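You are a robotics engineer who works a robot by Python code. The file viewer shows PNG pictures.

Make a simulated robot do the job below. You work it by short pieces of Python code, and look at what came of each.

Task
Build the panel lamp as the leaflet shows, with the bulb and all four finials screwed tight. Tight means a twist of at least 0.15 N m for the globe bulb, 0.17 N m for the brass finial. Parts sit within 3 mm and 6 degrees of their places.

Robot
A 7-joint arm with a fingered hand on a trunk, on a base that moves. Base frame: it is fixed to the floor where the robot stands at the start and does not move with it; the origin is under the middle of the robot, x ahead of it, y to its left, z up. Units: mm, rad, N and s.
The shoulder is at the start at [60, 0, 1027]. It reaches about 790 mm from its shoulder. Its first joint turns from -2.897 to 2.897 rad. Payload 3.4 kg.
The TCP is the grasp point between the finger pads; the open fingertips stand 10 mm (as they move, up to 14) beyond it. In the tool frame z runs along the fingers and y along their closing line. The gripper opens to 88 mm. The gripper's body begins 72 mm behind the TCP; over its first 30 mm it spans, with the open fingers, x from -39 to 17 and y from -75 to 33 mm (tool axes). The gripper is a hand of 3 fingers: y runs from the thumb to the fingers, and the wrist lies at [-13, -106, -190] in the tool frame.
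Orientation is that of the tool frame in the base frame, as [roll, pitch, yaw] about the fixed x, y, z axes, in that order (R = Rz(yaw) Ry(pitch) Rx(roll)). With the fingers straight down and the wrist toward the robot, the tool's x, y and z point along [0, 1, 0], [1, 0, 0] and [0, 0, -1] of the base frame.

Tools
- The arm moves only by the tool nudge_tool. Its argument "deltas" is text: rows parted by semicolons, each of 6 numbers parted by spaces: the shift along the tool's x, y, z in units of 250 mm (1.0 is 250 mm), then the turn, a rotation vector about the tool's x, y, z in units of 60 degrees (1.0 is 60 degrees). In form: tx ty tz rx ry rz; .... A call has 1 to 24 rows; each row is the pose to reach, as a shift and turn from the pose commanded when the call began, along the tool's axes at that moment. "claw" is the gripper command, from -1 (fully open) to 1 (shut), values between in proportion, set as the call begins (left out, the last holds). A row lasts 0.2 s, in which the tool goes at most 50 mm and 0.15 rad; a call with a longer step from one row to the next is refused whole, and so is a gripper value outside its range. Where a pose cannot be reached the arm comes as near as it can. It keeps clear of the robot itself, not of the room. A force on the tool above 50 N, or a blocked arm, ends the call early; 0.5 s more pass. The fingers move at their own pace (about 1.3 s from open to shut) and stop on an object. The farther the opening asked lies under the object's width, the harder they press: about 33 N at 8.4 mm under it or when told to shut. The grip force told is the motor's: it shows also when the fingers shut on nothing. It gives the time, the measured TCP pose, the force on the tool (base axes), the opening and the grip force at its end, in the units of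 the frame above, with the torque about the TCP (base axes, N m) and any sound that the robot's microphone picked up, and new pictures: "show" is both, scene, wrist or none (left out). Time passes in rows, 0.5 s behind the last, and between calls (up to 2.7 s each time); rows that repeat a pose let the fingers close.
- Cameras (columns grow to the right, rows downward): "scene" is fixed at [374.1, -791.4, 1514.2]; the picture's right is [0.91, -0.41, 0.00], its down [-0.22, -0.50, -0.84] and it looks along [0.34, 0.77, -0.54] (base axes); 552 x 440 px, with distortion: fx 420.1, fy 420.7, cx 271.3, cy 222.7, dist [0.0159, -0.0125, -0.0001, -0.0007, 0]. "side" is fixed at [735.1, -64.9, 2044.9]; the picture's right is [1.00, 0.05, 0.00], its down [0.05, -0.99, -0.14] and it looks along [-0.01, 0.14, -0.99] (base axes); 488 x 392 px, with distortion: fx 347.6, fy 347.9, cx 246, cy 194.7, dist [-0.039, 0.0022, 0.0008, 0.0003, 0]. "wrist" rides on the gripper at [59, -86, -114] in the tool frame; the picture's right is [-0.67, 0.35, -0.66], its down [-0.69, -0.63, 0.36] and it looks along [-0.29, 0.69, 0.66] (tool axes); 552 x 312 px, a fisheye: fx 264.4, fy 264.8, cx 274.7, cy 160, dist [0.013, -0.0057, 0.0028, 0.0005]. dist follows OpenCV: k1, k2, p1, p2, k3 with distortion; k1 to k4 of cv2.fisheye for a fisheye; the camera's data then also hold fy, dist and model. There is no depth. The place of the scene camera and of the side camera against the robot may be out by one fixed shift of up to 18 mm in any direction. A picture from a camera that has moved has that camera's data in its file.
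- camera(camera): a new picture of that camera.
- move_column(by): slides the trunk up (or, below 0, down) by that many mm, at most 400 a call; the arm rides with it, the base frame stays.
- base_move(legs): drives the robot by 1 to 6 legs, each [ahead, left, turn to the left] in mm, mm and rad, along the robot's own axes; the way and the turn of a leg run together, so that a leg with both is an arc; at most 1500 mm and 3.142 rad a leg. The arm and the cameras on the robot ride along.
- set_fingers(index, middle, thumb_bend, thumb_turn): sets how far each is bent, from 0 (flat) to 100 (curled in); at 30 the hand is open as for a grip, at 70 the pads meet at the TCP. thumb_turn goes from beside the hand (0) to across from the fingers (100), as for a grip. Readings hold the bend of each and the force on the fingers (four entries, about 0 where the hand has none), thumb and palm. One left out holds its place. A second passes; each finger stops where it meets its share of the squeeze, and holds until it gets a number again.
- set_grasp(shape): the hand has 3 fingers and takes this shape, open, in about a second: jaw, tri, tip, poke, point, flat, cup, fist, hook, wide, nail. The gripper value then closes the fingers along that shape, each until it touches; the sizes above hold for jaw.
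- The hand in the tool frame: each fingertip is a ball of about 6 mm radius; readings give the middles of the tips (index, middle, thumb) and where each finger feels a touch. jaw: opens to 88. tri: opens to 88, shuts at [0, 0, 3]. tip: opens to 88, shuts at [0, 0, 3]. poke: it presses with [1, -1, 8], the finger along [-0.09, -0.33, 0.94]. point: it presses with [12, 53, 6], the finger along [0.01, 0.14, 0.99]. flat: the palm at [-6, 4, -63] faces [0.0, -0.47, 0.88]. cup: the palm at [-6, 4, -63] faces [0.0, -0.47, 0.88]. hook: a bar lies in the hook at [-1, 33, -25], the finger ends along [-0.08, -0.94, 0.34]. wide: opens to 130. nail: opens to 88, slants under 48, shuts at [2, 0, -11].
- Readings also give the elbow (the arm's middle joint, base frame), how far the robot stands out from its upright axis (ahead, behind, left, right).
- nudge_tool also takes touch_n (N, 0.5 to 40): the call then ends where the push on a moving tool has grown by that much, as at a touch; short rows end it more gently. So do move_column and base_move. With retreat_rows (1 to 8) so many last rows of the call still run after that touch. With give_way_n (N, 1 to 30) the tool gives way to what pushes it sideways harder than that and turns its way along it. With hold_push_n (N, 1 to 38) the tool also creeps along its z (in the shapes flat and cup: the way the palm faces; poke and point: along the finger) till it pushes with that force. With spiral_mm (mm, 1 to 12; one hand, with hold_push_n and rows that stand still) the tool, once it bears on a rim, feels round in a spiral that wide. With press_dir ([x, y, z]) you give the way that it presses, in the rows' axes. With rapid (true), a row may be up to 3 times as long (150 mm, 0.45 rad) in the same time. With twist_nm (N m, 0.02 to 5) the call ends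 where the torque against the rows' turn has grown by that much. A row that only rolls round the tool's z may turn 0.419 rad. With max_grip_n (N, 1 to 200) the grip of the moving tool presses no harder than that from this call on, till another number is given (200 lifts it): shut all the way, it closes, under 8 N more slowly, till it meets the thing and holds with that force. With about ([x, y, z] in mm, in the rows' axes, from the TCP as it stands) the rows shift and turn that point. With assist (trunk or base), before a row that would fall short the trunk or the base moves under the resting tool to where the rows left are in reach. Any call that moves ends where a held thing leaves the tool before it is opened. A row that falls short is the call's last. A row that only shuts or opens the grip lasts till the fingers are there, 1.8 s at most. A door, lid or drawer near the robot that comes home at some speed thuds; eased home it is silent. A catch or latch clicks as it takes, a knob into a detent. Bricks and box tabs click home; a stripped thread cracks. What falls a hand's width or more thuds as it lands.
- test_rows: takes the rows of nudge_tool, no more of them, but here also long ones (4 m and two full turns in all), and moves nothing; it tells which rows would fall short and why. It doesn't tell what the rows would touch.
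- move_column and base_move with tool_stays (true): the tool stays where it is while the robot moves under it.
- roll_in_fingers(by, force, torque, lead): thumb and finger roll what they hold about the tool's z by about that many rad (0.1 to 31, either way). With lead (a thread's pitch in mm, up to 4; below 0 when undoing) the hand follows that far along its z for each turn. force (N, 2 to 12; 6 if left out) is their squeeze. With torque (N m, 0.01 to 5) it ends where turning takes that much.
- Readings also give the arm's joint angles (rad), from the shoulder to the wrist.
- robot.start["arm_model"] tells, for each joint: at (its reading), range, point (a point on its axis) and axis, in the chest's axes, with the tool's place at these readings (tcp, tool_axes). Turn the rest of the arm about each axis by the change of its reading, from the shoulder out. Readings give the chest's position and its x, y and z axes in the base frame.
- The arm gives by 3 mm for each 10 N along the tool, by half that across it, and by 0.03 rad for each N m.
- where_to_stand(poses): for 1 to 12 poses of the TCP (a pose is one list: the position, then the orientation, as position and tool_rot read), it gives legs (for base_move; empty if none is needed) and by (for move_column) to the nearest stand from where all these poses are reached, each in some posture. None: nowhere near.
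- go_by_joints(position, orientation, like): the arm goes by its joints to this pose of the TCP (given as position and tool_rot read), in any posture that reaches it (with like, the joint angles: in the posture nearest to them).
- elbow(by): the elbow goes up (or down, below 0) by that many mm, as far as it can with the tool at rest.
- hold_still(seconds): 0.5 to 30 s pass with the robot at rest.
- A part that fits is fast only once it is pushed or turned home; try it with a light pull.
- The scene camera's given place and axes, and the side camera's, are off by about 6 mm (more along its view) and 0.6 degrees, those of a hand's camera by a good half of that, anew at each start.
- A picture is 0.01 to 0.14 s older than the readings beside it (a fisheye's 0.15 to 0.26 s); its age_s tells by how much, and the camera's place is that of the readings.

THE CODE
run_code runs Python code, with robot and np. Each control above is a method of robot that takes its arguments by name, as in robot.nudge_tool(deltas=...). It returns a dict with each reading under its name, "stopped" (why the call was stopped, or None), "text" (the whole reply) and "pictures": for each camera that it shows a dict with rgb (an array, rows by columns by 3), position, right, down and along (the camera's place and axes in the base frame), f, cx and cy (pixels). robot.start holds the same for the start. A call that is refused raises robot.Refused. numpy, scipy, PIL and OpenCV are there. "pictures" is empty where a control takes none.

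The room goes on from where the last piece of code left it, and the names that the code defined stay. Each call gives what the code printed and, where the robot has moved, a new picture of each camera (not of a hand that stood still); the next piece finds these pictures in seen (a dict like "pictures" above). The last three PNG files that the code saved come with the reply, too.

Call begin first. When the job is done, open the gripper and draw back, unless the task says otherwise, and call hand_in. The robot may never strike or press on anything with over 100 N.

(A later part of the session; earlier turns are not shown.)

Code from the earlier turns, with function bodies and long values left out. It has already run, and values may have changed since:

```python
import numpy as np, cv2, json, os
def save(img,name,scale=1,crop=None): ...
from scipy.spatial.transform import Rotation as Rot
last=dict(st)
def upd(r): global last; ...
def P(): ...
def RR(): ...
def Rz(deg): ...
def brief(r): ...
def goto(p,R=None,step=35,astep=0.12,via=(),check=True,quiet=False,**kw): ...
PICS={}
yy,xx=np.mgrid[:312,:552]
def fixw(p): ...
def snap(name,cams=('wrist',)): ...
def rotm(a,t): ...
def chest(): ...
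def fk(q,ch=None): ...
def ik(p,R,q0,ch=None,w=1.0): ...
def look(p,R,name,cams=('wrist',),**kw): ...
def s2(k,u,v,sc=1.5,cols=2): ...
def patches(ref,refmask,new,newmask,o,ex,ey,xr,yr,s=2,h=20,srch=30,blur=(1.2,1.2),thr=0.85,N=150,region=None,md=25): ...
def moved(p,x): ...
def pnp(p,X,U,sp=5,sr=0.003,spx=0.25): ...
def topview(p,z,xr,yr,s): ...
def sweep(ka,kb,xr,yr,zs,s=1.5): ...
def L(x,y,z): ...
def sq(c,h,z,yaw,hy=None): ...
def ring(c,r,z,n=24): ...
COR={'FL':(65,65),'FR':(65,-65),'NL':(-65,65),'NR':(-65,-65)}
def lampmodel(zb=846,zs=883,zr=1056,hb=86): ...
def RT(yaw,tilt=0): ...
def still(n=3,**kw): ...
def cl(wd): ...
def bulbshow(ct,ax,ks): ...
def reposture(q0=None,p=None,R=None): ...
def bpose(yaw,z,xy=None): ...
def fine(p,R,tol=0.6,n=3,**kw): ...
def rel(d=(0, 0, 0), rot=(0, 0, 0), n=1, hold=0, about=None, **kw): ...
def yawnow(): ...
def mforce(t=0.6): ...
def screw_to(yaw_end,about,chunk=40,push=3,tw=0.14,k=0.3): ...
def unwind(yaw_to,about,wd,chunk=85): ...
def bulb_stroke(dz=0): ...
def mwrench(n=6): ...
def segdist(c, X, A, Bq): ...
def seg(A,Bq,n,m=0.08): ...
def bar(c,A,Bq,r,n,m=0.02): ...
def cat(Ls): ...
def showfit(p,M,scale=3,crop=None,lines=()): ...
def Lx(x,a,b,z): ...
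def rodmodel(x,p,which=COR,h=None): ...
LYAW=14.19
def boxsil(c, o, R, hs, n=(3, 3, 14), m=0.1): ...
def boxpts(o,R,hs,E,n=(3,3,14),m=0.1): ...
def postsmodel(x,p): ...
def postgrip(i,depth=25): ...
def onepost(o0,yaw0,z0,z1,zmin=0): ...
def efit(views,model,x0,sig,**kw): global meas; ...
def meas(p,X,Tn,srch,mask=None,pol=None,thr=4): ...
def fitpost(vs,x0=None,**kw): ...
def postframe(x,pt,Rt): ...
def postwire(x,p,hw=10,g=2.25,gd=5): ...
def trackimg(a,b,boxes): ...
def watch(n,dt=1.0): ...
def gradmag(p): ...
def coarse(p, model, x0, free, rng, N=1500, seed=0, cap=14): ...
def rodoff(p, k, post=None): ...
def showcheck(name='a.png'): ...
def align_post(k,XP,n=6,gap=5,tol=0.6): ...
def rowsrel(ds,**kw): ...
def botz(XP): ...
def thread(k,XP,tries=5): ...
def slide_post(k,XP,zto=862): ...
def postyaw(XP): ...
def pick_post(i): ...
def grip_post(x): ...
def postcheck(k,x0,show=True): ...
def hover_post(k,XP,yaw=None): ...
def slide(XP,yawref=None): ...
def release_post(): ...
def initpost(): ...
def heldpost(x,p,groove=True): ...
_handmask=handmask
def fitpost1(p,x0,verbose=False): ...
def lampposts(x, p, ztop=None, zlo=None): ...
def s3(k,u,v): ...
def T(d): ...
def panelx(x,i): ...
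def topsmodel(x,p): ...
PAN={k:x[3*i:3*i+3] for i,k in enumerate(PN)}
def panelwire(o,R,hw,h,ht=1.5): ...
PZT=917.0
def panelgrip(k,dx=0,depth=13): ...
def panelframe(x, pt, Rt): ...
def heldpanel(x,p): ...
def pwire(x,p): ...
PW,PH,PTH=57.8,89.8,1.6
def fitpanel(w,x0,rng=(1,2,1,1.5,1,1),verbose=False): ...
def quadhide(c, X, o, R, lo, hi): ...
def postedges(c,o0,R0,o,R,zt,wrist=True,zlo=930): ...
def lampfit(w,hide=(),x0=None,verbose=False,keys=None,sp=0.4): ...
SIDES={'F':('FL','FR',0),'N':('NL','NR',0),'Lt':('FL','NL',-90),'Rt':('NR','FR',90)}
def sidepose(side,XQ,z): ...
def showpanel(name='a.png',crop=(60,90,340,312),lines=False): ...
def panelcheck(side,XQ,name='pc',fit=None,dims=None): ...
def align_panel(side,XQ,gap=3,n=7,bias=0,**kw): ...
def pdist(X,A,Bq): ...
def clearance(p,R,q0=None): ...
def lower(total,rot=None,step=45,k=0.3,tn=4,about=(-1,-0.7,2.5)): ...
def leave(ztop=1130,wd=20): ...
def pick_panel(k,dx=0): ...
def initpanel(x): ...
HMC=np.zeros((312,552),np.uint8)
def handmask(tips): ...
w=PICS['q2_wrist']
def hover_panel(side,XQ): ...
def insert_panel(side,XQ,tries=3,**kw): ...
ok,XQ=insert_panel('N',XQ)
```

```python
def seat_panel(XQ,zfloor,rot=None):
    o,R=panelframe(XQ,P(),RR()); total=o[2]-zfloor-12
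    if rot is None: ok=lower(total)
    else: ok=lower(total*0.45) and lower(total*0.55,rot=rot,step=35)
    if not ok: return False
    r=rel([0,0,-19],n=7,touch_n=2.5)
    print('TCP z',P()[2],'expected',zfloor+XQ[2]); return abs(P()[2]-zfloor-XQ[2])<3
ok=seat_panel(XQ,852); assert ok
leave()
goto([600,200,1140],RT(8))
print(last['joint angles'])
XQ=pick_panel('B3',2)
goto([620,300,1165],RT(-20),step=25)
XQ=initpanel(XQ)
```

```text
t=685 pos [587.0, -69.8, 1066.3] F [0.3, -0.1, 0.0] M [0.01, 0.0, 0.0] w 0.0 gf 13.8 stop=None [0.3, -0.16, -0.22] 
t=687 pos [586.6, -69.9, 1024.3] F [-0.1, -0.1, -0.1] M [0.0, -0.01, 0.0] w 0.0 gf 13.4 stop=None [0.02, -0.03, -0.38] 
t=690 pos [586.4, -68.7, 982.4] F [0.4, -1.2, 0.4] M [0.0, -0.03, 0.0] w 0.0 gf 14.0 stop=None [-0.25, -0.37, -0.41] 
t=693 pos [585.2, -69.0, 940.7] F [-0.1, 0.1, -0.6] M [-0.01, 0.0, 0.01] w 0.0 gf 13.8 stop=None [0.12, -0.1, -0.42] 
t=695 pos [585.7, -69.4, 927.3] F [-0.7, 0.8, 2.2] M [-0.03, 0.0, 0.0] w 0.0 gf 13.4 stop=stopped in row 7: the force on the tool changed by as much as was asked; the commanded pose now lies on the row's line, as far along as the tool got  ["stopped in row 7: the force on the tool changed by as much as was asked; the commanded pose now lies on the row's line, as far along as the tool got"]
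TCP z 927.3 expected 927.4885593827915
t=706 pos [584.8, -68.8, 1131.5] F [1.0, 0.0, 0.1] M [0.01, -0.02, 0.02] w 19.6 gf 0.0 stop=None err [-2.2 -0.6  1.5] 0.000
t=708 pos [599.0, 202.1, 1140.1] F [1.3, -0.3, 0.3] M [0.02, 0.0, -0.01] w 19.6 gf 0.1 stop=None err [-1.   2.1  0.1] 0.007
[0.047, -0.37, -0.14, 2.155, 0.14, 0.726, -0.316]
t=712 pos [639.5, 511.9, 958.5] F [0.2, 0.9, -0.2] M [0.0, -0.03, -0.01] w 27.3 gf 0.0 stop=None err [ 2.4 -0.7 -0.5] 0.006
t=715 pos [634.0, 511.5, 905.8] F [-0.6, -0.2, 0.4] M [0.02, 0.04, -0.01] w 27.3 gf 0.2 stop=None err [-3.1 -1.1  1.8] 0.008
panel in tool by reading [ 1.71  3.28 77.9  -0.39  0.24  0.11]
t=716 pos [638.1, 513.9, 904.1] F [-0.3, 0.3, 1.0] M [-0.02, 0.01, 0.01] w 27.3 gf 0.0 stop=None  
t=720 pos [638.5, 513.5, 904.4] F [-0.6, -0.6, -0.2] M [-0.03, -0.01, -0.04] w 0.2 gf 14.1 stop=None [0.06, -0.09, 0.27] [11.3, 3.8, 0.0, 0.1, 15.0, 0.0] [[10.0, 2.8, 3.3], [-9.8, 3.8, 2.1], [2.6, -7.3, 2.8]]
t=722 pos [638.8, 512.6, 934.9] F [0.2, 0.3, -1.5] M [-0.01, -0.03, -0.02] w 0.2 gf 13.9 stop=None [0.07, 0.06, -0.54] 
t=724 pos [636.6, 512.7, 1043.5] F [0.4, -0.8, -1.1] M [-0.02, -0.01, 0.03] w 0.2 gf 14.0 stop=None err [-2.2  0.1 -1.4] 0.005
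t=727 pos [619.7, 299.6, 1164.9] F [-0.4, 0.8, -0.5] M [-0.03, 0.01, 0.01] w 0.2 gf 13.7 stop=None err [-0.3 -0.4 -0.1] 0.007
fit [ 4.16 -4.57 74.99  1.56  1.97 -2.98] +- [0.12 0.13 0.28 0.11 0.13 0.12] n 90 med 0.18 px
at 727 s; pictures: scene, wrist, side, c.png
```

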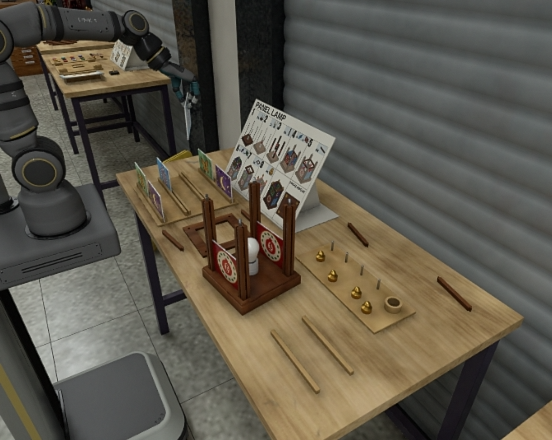

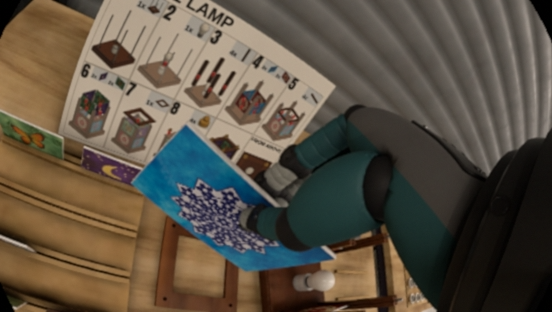

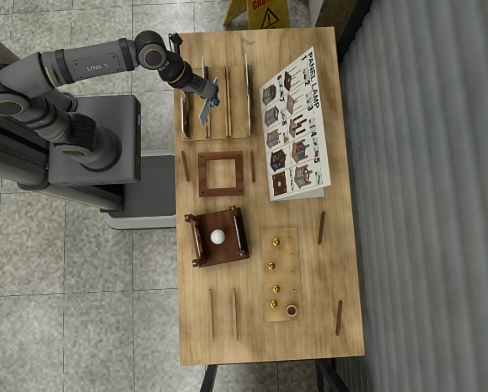

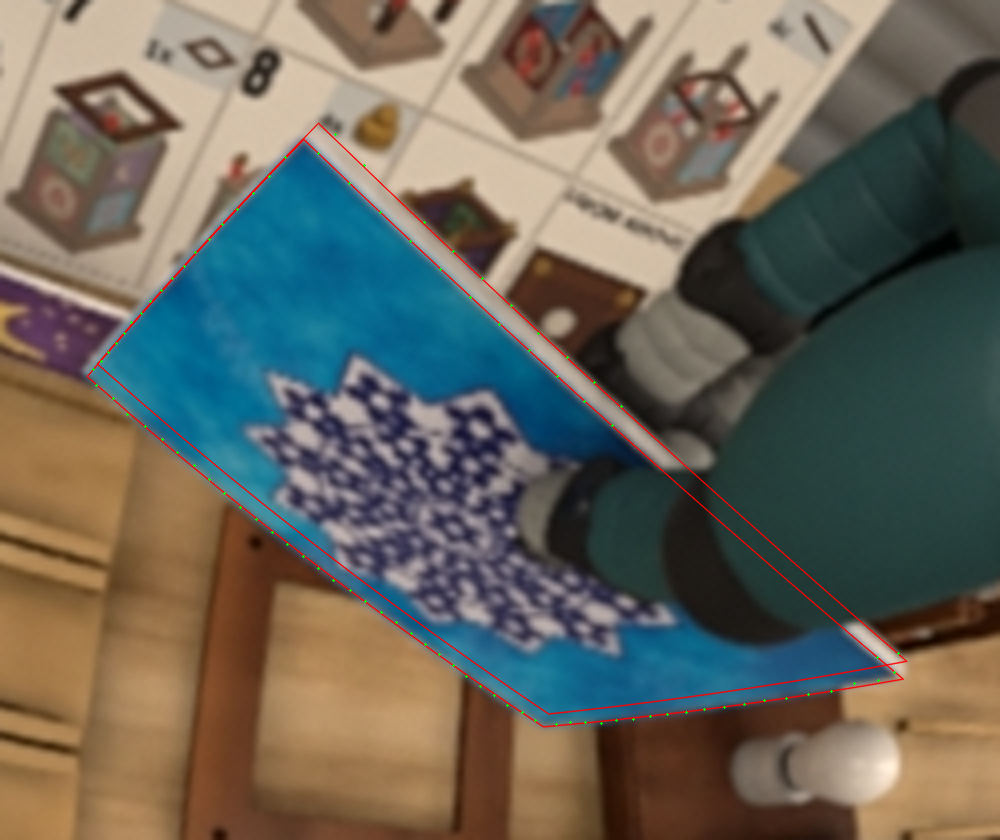

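```python
LYAW=13.8; LC=np.array([649.8,-54.4])
def sidebox(side,z0,z1,t=3):
    a,b,dy=SIDES[side]; return ((L(*COR[a],0)+L(*COR[b],0))/2,Rz(LYAW+dy),[-t,-55,z0],[t,55,z1])
BOXES=[sidebox('F',850,944),sidebox('N',850,944)]
print(clearance(*sidepose('Lt',XQ,852)))
hover_panel('Lt',XQ)
ok,XQ=insert_panel('Lt',XQ); print(ok,last['joint angles']); showpanel()
```

```text
({'fore': 88, 'wrist': 80, 'flange': 31, 'cam': 54, 'stalk': 67, 'palm': 23}, np.float64(0.0), array([ 0.16,  0.45, -0.21,  2.  , -0.96,  0.66,  1.9 ]))
t=730 pos [633.1, 5.4, 1158.9] F [1.1, -0.1, 0.0] M [0.03, -0.03, -0.02] w 0.2 gf 14.1 stop=None err [-0.1 -0.6 -1.3] 0.004
t=732 pos [632.8, 6.1, 1139.8] F [0.3, 1.1, -0.7] M [-0.04, -0.01, -0.01] w 0.2 gf 13.8 stop=None err [-0.4  0.1  0.6] 0.004
held [ 4.11 -2.61 77.97  2.15  1.84 -0.54] | need along,across,down [-1.2  -2.48 18.42] turn [-0.72 -0.03 -2.56] | lamp [ 648.12  -53.89   13.76 1043.42] span 130.6 n 138
t=734 pos [630.9, 7.9, 1124.7] F [-0.5, 0.1, -0.3] M [-0.01, -0.02, 0.01] w 0.2 gf 14.0 stop=None  
held [ 2.71 -1.12 80.22  1.9   1.6   1.29] | need along,across,down [ 1.45 -2.51  1.65] turn [ 0.24  0.48 -2.26] | lamp [ 648.1   -54.05   14.21 1042.56] span 130.0 n 140
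t=734 pos [630.9, 11.7, 1125.7] F [0.0, 0.4, 0.3] M [0.03, 0.03, 0.02] w 0.2 gf 13.9 stop=None  
held [ 4.05 -0.58 81.56  2.11  2.64  1.04] | need along,across,down [-1.39  0.39  0.49] turn [ 0.36 -0.98  0.16] | lamp [ 648.19  -55.34   14.18 1043.24] span 131.0 n 141
t=735 pos [630.9, 11.3, 1128.5] F [0.2, 0.4, -1.3] M [0.02, -0.03, -0.04] w 0.2 gf 14.1 stop=None  
held [ 1.42 -5.32 75.29  2.31  0.42 -1.58] | need along,across,down [1.56 4.85 8.95] turn [-0.1   2.3   2.86] | lamp [ 646.79  -54.92   14.14 1044.6 ] span 131.3 n 144
t=736 pos [631.5, 6.5, 1123.3] F [0.1, -0.2, -1.4] M [-0.01, 0.0, 0.01] w 0.2 gf 13.7 stop=None  
held [-1.25 -7.15 74.96  4.06 -1.98  1.62] | need along,across,down [4.26 2.31 3.59] turn [-2.09  2.36 -2.76] | lamp [ 648.6   -54.04   13.8  1043.47] span 130.6 n 140
t=737 pos [632.1, 7.0, 1121.9] F [-0.2, -0.2, -0.9] M [0.03, 0.01, -0.01] w 0.2 gf 13.7 stop=None  
held [-0.86 -6.72 76.66  6.07 -2.6   3.18] | need along,across,down [-0.63 -0.87  1.8 ] turn [-2.01  0.43 -1.94] | lamp [ 649.05  -54.6    14.12 1042.96] span 130.3 n 135
t=738 pos [629.9, 10.8, 1122.9] F [0.2, -0.3, -0.7] M [-0.02, 0.02, 0.01] w 0.2 gf 14.0 stop=None  
held [ 0.98 -5.13 75.36  3.09 -0.26  0.84] | need along,across,down [-1.55 -1.73  4.56] turn [ 3.09 -2.18  2.61] | lamp [ 648.    -53.42   13.95 1042.76] span 130.3 n 150
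t=739 pos [630.6, 9.2, 1122.5] F [-0.4, -0.3, -0.4] M [0.0, 0.01, 0.02] w 0.2 gf 14.5 stop=None  
False [0.408, 0.04, 0.065, 1.838, -0.731, 1.012, 1.389]
at 739 s; pictures: scene, wrist, side, a.png
```

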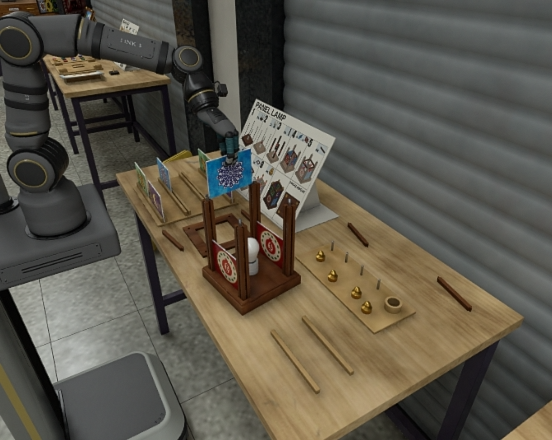

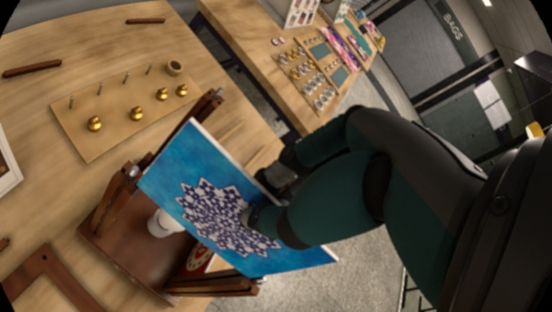

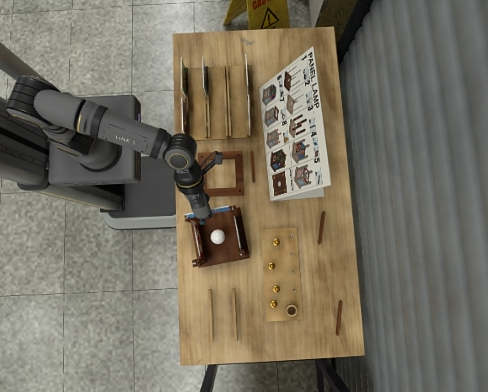

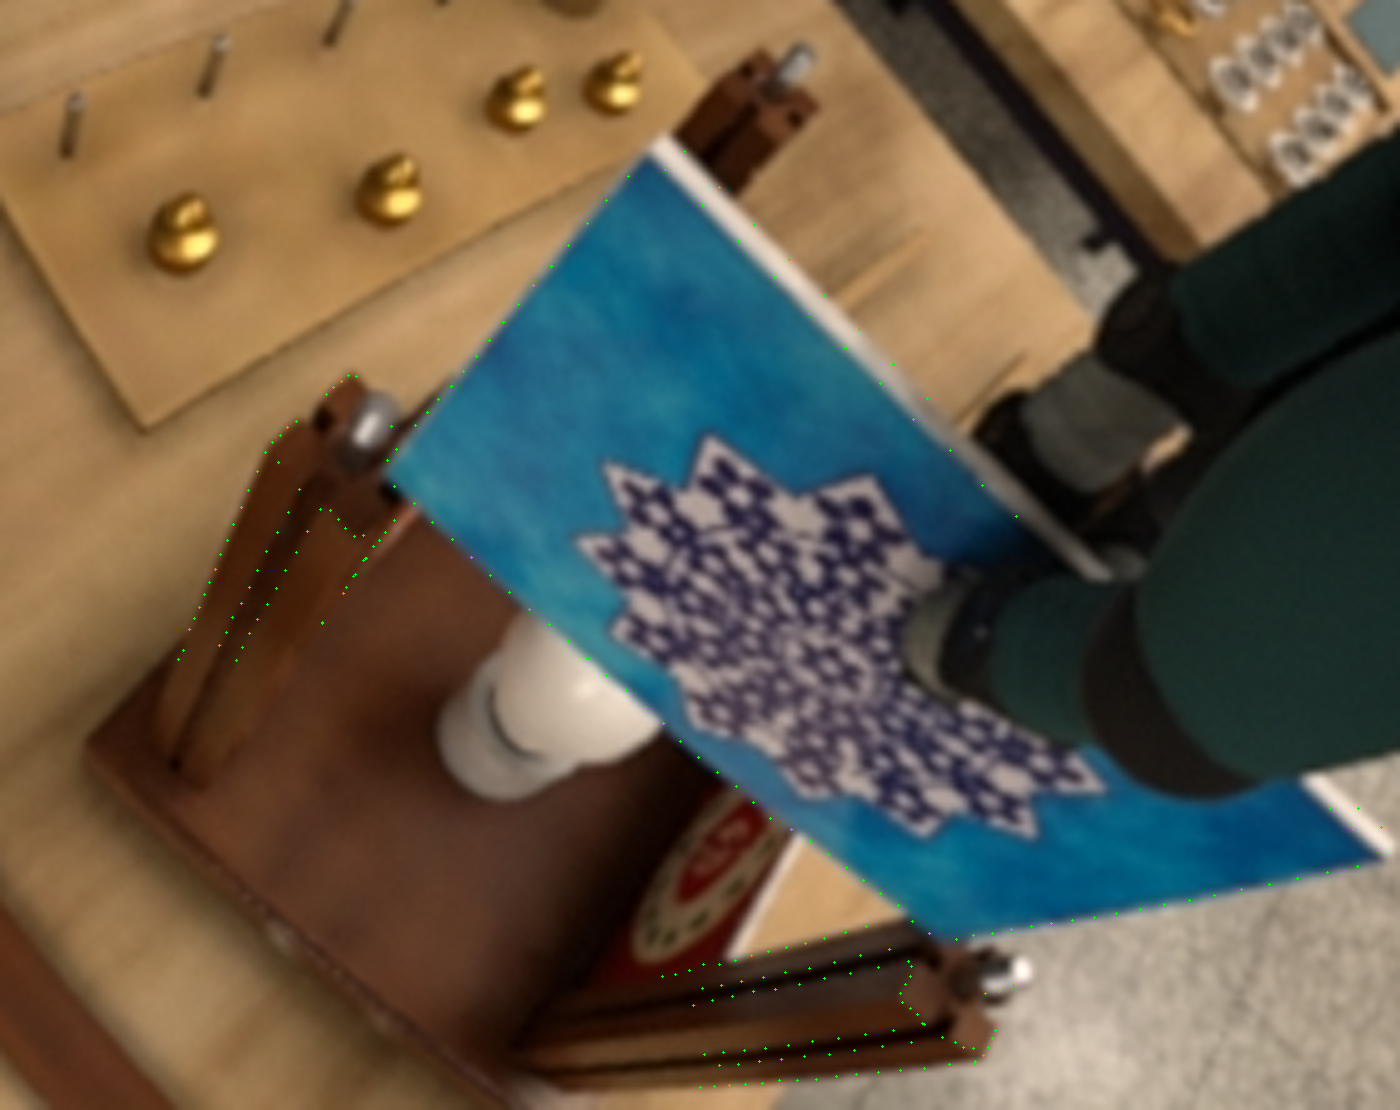

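```python
import inspect
rel([0,0,8],n=2,hold=1)
for i in range(6):
    r=upd(robot.hold_still(seconds=0.5)); print(r['fingertips'],r['finger forces'],r['bend'])
XQ=initpanel(np.array([1,-5.1,75.4,3.1,-0.3,0.8])); print(XQ)
```

```text
t=740 pos [633.8, 8.6, 1130.2] F [0.2, -0.3, 0.7] M [-0.03, 0.02, -0.02] w 0.2 gf 14.4 stop=None  
[[4.9, 4.2, 2.6], [-9.6, 4.1, 1.9], [-0.5, -7.3, 2.4]] [8.1, 4.7, 0.1, 0.0, 12.7, 0.0] [70.0, 71.0, 70.0, 100.0]
[[4.9, 4.2, 2.6], [-9.6, 4.1, 1.9], [-0.5, -7.3, 2.4]] [8.1, 4.8, 0.0, 0.0, 12.8, 0.1] [70.0, 71.0, 70.0, 100.0]
[[4.9, 4.2, 2.6], [-9.6, 4.1, 1.9], [-0.5, -7.3, 2.4]] [8.0, 4.7, 0.1, 0.1, 12.8, 0.0] [70.0, 71.0, 70.0, 100.0]
[[4.9, 4.2, 2.6], [-9.6, 4.1, 1.9], [-0.5, -7.3, 2.4]] [8.1, 4.7, 0.0, 0.0, 12.8, 0.1] [70.0, 71.0, 70.0, 100.0]
[[4.9, 4.2, 2.6], [-9.6, 4.1, 1.9], [-0.5, -7.3, 2.4]] [8.0, 4.9, 0.0, 0.1, 12.9, 0.0] [70.0, 71.0, 70.0, 100.0]
[[4.9, 4.2, 2.6], [-9.6, 4.1, 1.9], [-0.5, -7.3, 2.4]] [8.1, 4.7, 0.0, 0.0, 12.8, 0.0] [70.0, 71.0, 70.0, 100.0]
fit [-0.98 -1.15 75.36 -0.64 -1.79  0.82] +- [0.17 0.16 0.26 0.11 0.15 0.13] n 93 med 0.20 px
[-0.98 -1.15 75.36 -0.64 -1.79  0.82]
at 743 s; pictures: scene, wrist, side, c.png
```

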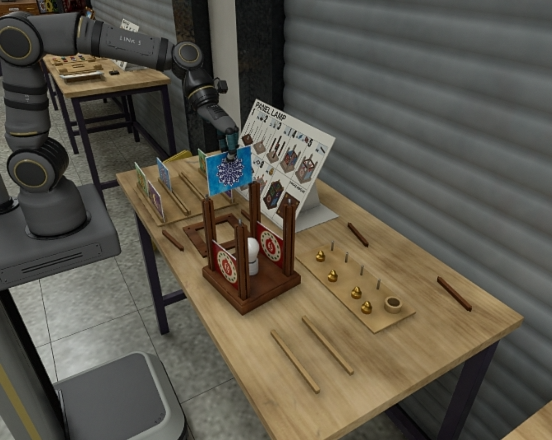

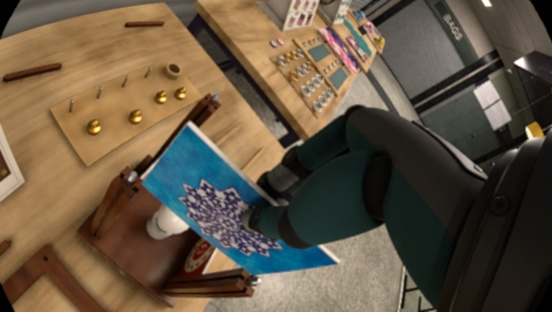

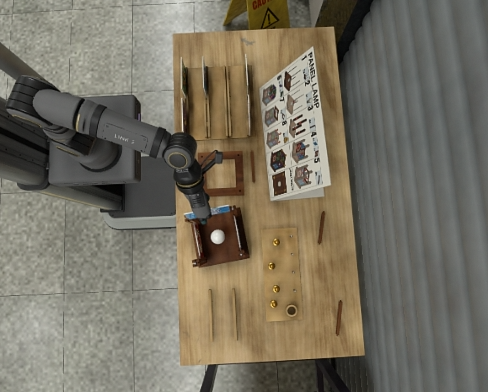

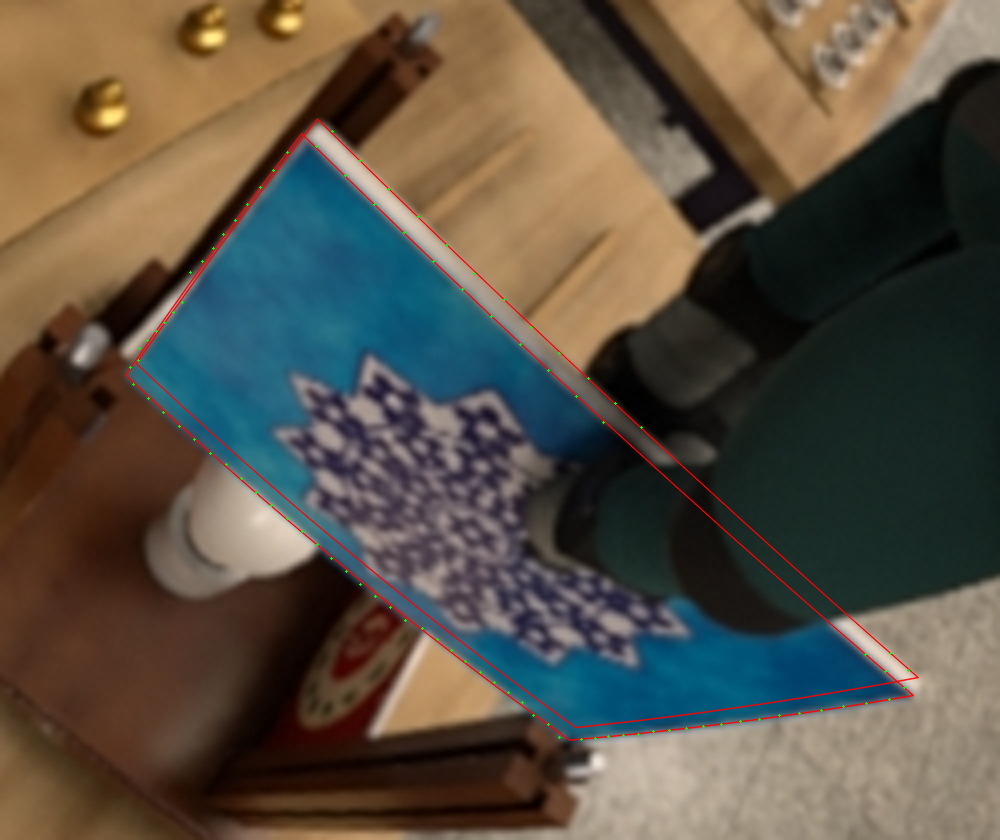

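```python
ok,XQ=insert_panel('Lt',XQ); print(ok,XQ,last['fingertips'])
```

```text
held [-0.93 -1.17 75.29 -0.66 -1.76  0.78] | need along,across,down [ 0.75 -3.5  11.54] turn [ 3.97  1.44 -0.05] | lamp [ 649.1   -54.43   13.89 1042.63] span 131.1 n 158
t=745 pos [631.7, 6.3, 1120.7] F [1.2, -0.8, -0.7] M [0.0, 0.0, 0.01] w 0.2 gf 14.2 stop=None  
held [-1.23 -1.47 75.2  -0.63 -2.46  0.33] | need along,across,down [ 0.38 -0.47  3.03] turn [-0.1   0.62  0.44] | lamp [ 648.16  -53.44   13.88 1042.79] span 130.4 n 137
t=745 pos [631.2, 6.7, 1120.5] F [-0.1, -0.6, -0.7] M [0.02, 0.0, 0.0] w 0.2 gf 14.2 stop=None  
held [-1.32 -1.39 75.19 -0.65 -2.58  0.64] | need along,across,down [ 1.13 -0.01  2.61] turn [-0.18 -0.02  0.07] | lamp [ 648.61  -53.59   13.37 1043.08] span 130.2 n 139
t=746 pos [631.2, 8.1, 1121.3] F [0.3, 0.5, -0.8] M [0.0, 0.01, 0.02] w 0.2 gf 13.9 stop=None  
held [-1.42 -1.37 75.29 -0.61 -2.5   0.58] | need along,across,down [0.29 0.4  2.53] turn [-0.18 -0.08 -0.39] | lamp [ 648.53  -53.46   13.94 1043.07] span 130.6 n 139
t=747 pos [633.7, 6.6, 1121.8] F [-0.1, 1.2, -0.9] M [-0.01, -0.02, -0.03] w 0.2 gf 14.0 stop=None  
held [-1.34 -1.28 75.32 -0.63 -2.55  1.47] | need along,across,down [-0.62  0.17  3.13] turn [-0.23 -0.   -1.19] | lamp [ 650.05  -54.31   14.38 1043.26] span 130.7 n 143
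t=748 pos [633.6, 6.1, 1121.3] F [0.1, -0.5, -0.8] M [0.04, -0.02, 0.0] w 0.2 gf 13.6 stop=None  
held [-1.16 -1.26 75.35 -0.64 -2.29  1.35] | need along,across,down [-1.51 -0.3   2.56] turn [-0.17 -0.33 -0.22] | lamp [ 648.67  -53.97   14.51 1043.06] span 130.6 n 139
t=748 pos [631.2, 5.8, 1121.6] F [-1.1, -0.3, -0.6] M [0.0, 0.02, 0.02] w 0.2 gf 13.8 stop=None  
held [-1.14 -1.26 75.33 -0.64 -2.36  1.44] | need along,across,down [0.24 0.56 3.04] turn [-0.1   0.47  0.3 ] | lamp [ 648.55  -54.68   14.11 1043.07] span 131.7 n 144
t=750 pos [630.2, 4.8, 1122.2] F [0.6, -0.1, 0.2] M [0.0, 0.01, -0.02] w 0.2 gf 14.1 stop=None  
False [-1.14 -1.26 75.33 -0.64 -2.36  1.44] [[4.6, 4.3, 4.4], [-8.6, 4.0, 1.7], [0.3, -6.2, 2.6]]
at 749 s; pictures: scene, wrist, side, a.png
```

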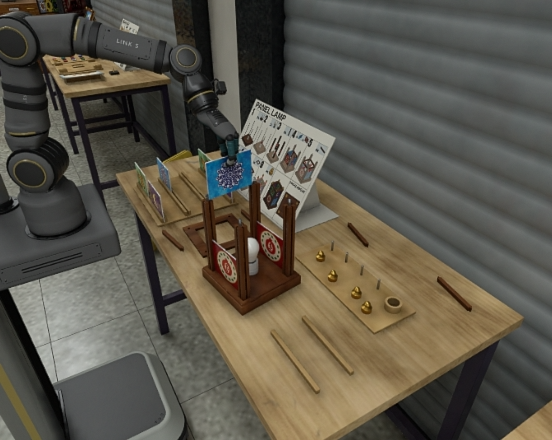

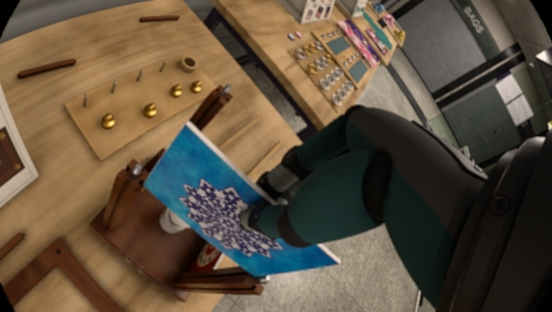

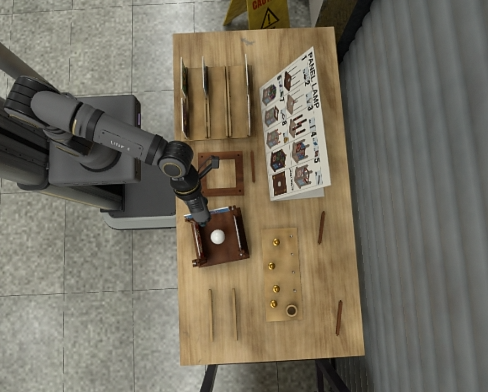

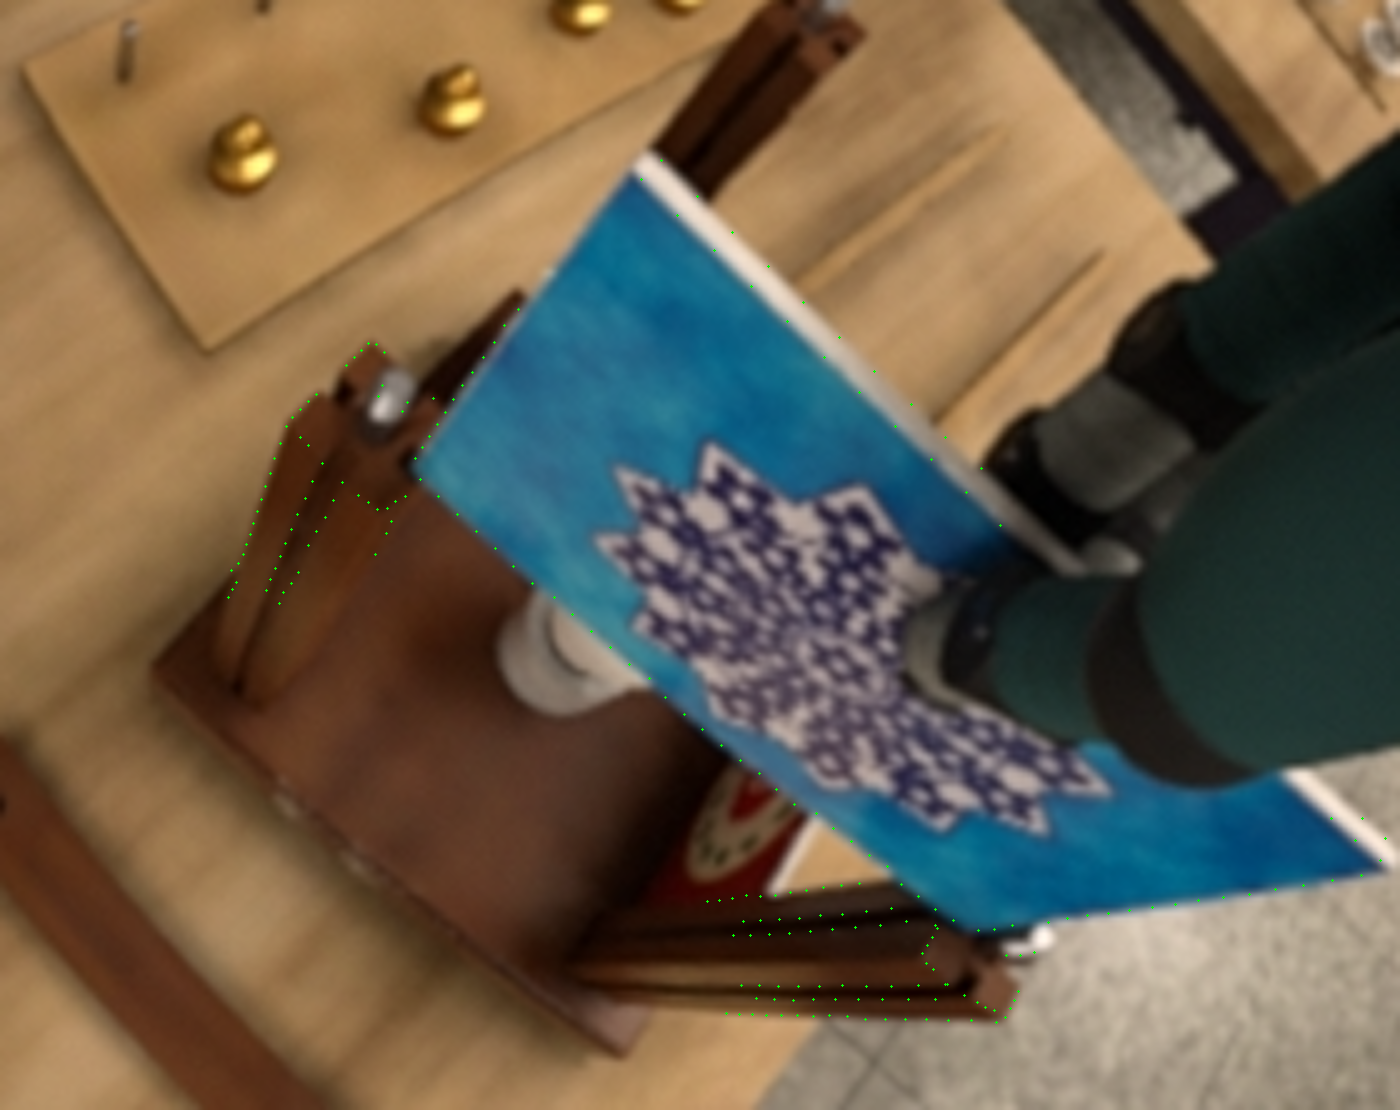

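```python
XQ,e,Rs,rv=panelcheck('Lt',XQ)
z0=P()[2]; r=rel([0,0,-e[2]-10],n=6,touch_n=1.5); print('sunk',z0-P()[2]-e[2])
XQ,e,Rs,rv=panelcheck('Lt',XQ); showpanel()
```

```text
held [-2.22 -1.26 75.31 -0.64 -3.3   1.66] | need along,across,down [ 1.91 -0.18  2.55] turn [-0.05  0.62  0.14] | lamp [ 649.84  -54.48   14.01 1043.12] span 131.6 n 141
t=750 pos [631.0, 5.4, 1119.9] F [-0.2, -0.9, -0.3] M [0.02, 0.01, -0.03] w 0.2 gf 13.9 stop=stopped in row 3: the force on the tool changed by as much as was asked; the commanded pose now lies on the row's line, as far along as the tool got  ["stopped in row 3: the force on the tool changed by as much as was asked; the commanded pose now lies on the row's line, as far along as the tool got"]
sunk -0.25059297194593455
held [-3.13 -0.44 74.65  2.45 -3.4   1.16] | need along,across,down [ 2.7  -1.49  2.04] turn [-3.23  0.84  0.78] | lamp [ 648.7   -54.09   13.9  1043.18] span 130.9 n 120
at 750 s; pictures: scene, wrist, side, a.png
```

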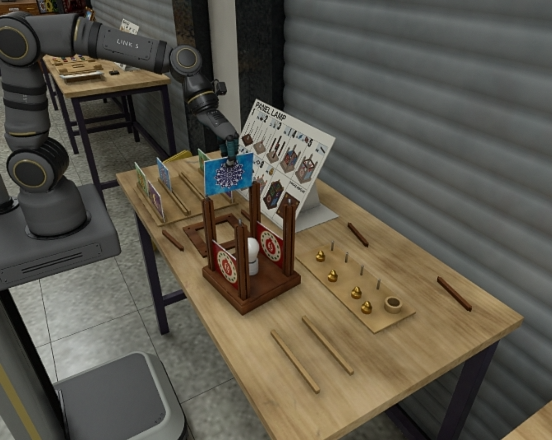

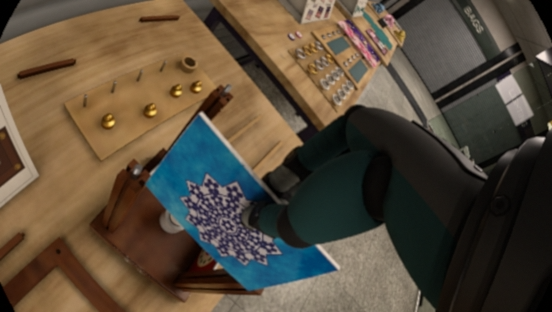

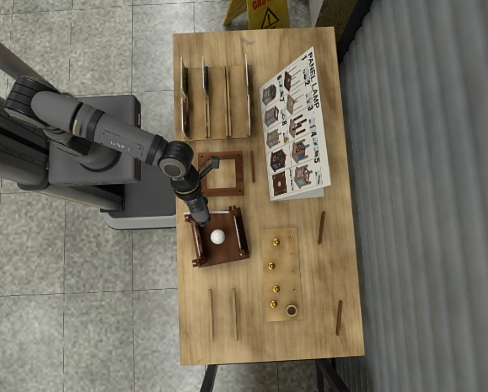

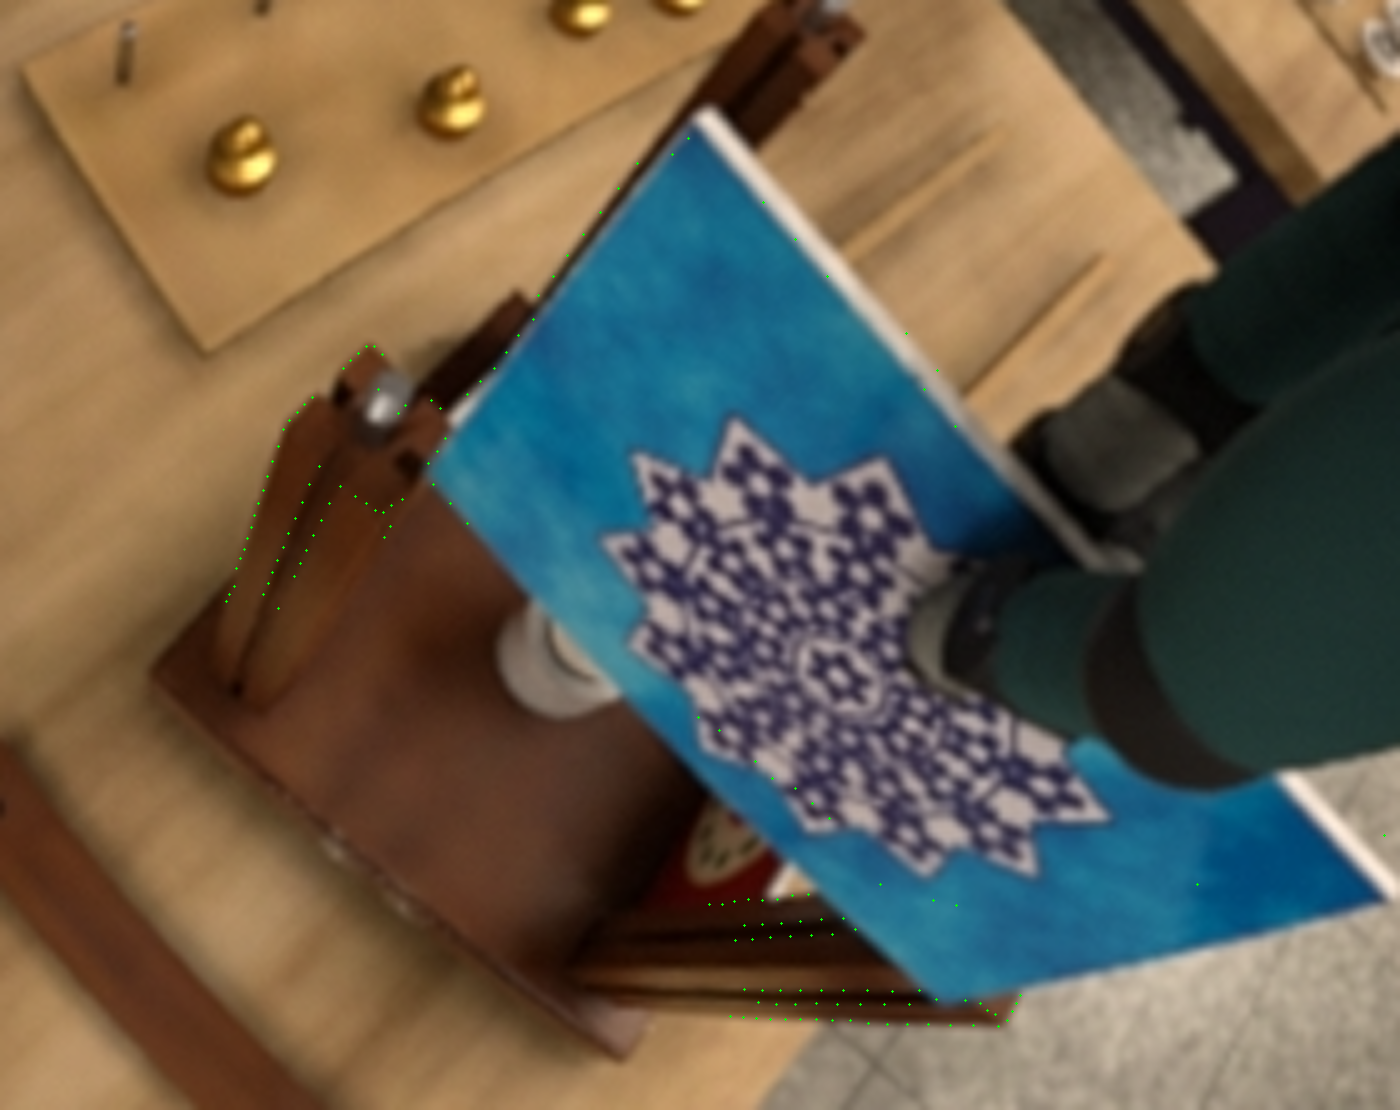

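```python
print(last['fingertips'],last['finger forces'],last['bend'],last['touch'])
r=rel([0,0,14],n=3,hold=1); print(r['fingertips'],r['finger forces'],r['bend'])
for i in range(8):
    r=upd(robot.hold_still(seconds=0.5)); print(r['fingertips'],r['finger forces'],r['bend'],r['gripper_force'])
w=snap('q2'); save(w['rgb'],'a.png',3,(100,60,400,312))
```

```text
[[1.0, 4.3, 4.4], [-8.6, 4.0, 1.7], [1.4, -4.7, 2.1]] [9.4, 3.6, 0.1, 0.0, 12.4, 0.0] [67.0, 71.0, 70.0, 100.0] [[2.1, 1.5, 4.1], [-7.6, 0.2, 1.8], [-0.3, -1.3, 2.9]]
t=752 pos [630.6, 5.4, 1134.8] F [-0.9, -1.0, -0.5] M [0.01, -0.02, 0.0] w 0.2 gf 14.2 stop=None  
[[4.7, 5.0, 3.0], [-10.5, 5.1, 1.5], [1.6, -5.8, 2.0]] [8.9, 4.1, 0.1, 0.1, 13.1, 0.0] [68.0, 71.0, 70.0, 100.0]
[[4.7, 5.0, 3.0], [-10.4, 3.8, 1.9], [1.6, -5.8, 2.0]] [8.9, 4.2, 0.0, 0.0, 13.1, 0.0] [68.0, 71.0, 70.0, 100.0] 13.9
[[0.3, 3.9, 4.6], [-9.6, 3.6, 3.5], [-0.8, -6.0, 2.8]] [10.0, 3.5, 0.0, 0.0, 12.9, 0.1] [68.0, 71.0, 70.0, 100.0] 13.6
[[4.9, 3.1, 3.5], [-10.0, 4.9, 2.8], [-0.9, -5.8, 2.5]] [7.1, 4.9, 0.0, 0.0, 12.2, 0.1] [70.0, 71.0, 70.0, 100.0] 14.2
[[4.8, 3.8, 4.7], [-9.9, 3.9, 1.9], [-0.5, -6.1, 1.9]] [8.8, 5.1, 0.0, 0.0, 13.8, 0.1] [70.0, 71.0, 70.0, 100.0] 14.1
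[[4.8, 3.8, 4.7], [-9.8, 4.4, 3.0], [-0.5, -6.1, 1.9]] [9.0, 4.7, 0.0, 0.0, 13.8, 0.0] [70.0, 71.0, 70.0, 100.0] 13.9
[[4.8, 3.8, 4.7], [-9.8, 4.4, 3.0], [-0.5, -6.1, 1.9]] [9.0, 4.8, 0.1, 0.1, 13.8, 0.0] [70.0, 71.0, 70.0, 100.0] 14.1
[[4.8, 3.8, 4.7], [-9.8, 4.4, 3.0], [-0.5, -6.1, 1.9]] [9.0, 4.7, 0.1, 0.0, 13.8, 0.0] [70.0, 71.0, 70.0, 100.0] 14.1
[[4.8, 3.8, 4.7], [-9.8, 4.4, 3.0], [-0.5, -6.1, 1.9]] [9.1, 4.7, 0.0, 0.0, 13.7, 0.0] [70.0, 71.0, 70.0, 100.0] 13.7
at 756 s; pictures: scene, wrist, side, a.png
```

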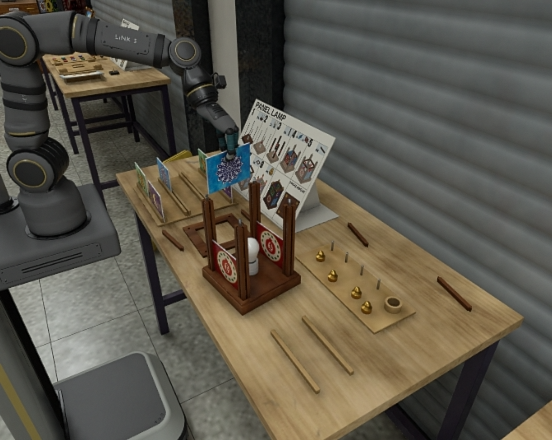

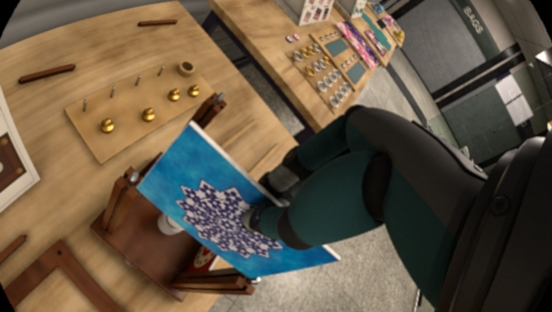

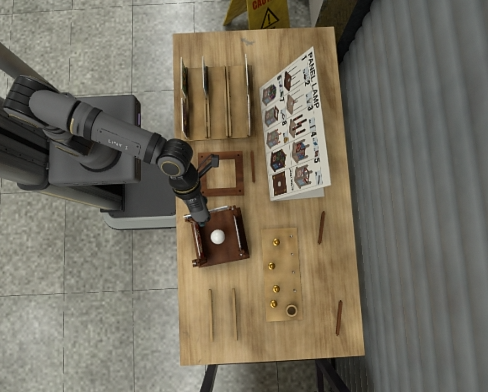

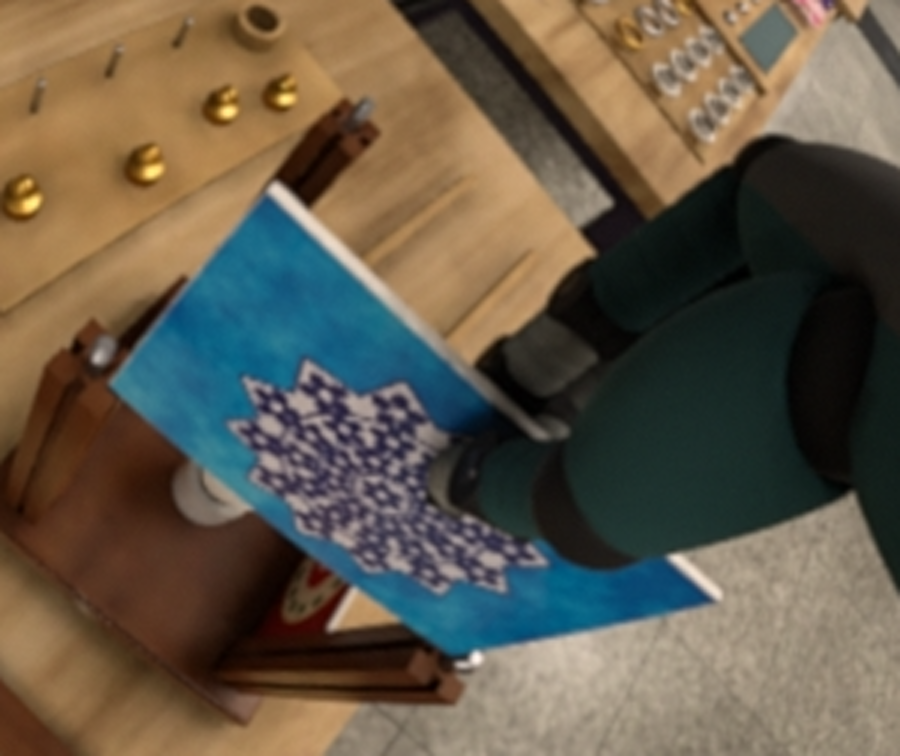

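```python
def fitpanel(w,x0,rng=(2,5,1.5,4,2.5,4),verbose=False):
    best=None
    for sd,rg in ((0,(1,2,1,1.5,1,1)),(1,rng),(2,rng)):
        x=coarse(w,heldpanel,x0,range(6),rg,N=2000,seed=sd)
        if sd: x=coarse(w,heldpanel,x,range(6),(1,2,1,1.5,1,1),N=1000,seed=sd)
        x,cs,Ms=efit([w],heldpanel,x,[3,3,3,3,3,3],srchs=(1.5,1),verbose=verbose)
        n=Ms[0][2].sum()
        if best is None or n>best[0]+3: best=(n,x,Ms[0])
    fitpanel.n=best[0]
    return best[1],best[2]
def align_panel(side,XQ,gap=3,n=8,bias=0,**kw):
    for i in range(n):
        XQ,e,Rs,rv=panelcheck(side,XQ,**kw); e=e+[0,bias,0]; rl=Rs.T@rv
        if np.abs(e[:2]).max()>8 or np.abs(rl).max()>8: print('odd fit'); return False,XQ,e
        if abs(e[0])<0.9 and abs(e[1])+abs(rl[2])*1.0<0.7 and abs(rl[1])<0.9 and abs(rl[0])<1.5 and abs(e[2]-gap)<2: return True,XQ,e
        d=e.copy(); d[2]=e[2]-gap if abs(e[2]-gap)>1.2 else 0
        if abs(rl[0])<0.7: rl[0]=0
        if abs(rl[1])<0.4: rl[1]=0
        if np.abs(e[:2]).max()<1.5: d[:2]*=0.75; rl[2]*=0.75
        if d[2]>6 and (abs(e[0])>2.5 or abs(rl[1])>2): d[2]=0
        rel(Rs@d,rot=Rs@rl,n=2 if d[2]<6 else 4,hold=1,about=XQ[:3],**({'touch_n':2} if d[2]>3 else {}))
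    return False,XQ,e
XQ=initpanel(np.array([-1,-3,75.3,1,-2.4,1.]))
ok,XQ=insert_panel('Lt',XQ); print(ok,XQ,last['fingertips'],fitpanel.n); showpanel()
```

```text
fit [ 0.12 -6.27 74.92  3.53 -0.82 -0.44] +- [0.11 0.1  0.21 0.08 0.17 0.14] n 83 med 0.10 px
fit [ 0.12 -6.27 74.92  3.53 -0.82 -0.45] +- [0.11 0.1  0.21 0.08 0.17 0.14] n 83 med 0.10 px
fit [ 0.12 -6.27 74.92  3.53 -0.81 -0.45] +- [0.11 0.1  0.21 0.08 0.17 0.14] n 83 med 0.10 px
held [ 0.13 -6.27 74.9   3.52 -0.79 -0.46] | need along,across,down [-0.56  4.31 16.34] turn [-4.32 -1.81  2.38] | lamp [ 648.54  -53.31   13.93 1043.03] span 130.6 n 145
t=758 pos [631.6, 9.1, 1123.3] F [-0.1, 0.3, -0.9] M [-0.01, -0.03, 0.02] w 0.2 gf 14.2 stop=None  
held [-0.41 -6.03 75.36  3.68 -1.03 -0.41] | need along,across,down [0.09 0.65 3.73] turn [ 0.02  0.37 -0.02] | lamp [ 648.41  -53.98   13.89 1043.11] span 131.3 n 146
t=759 pos [631.0, 8.5, 1107.9] F [-0.4, -0.6, -0.3] M [-0.01, 0.01, -0.01] w 0.2 gf 14.3 stop=None  
sunk 11.7
held [-0.08 -6.2  75.27  3.74 -0.74 -0.51] | need along,across,down [  0.26   0.28 -10.14] turn [-0.16  0.12 -0.02] | lamp [ 647.97  -53.59   13.95 1042.31] span 130.6 n 145
True [-0.08 -6.2  75.27  3.74 -0.74 -0.51] [[4.8, 3.8, 4.7], [-9.8, 4.4, 3.0], [-0.5, -6.1, 1.9]] 84
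at 759 s; pictures: scene, wrist, side, c.png, a.png
```

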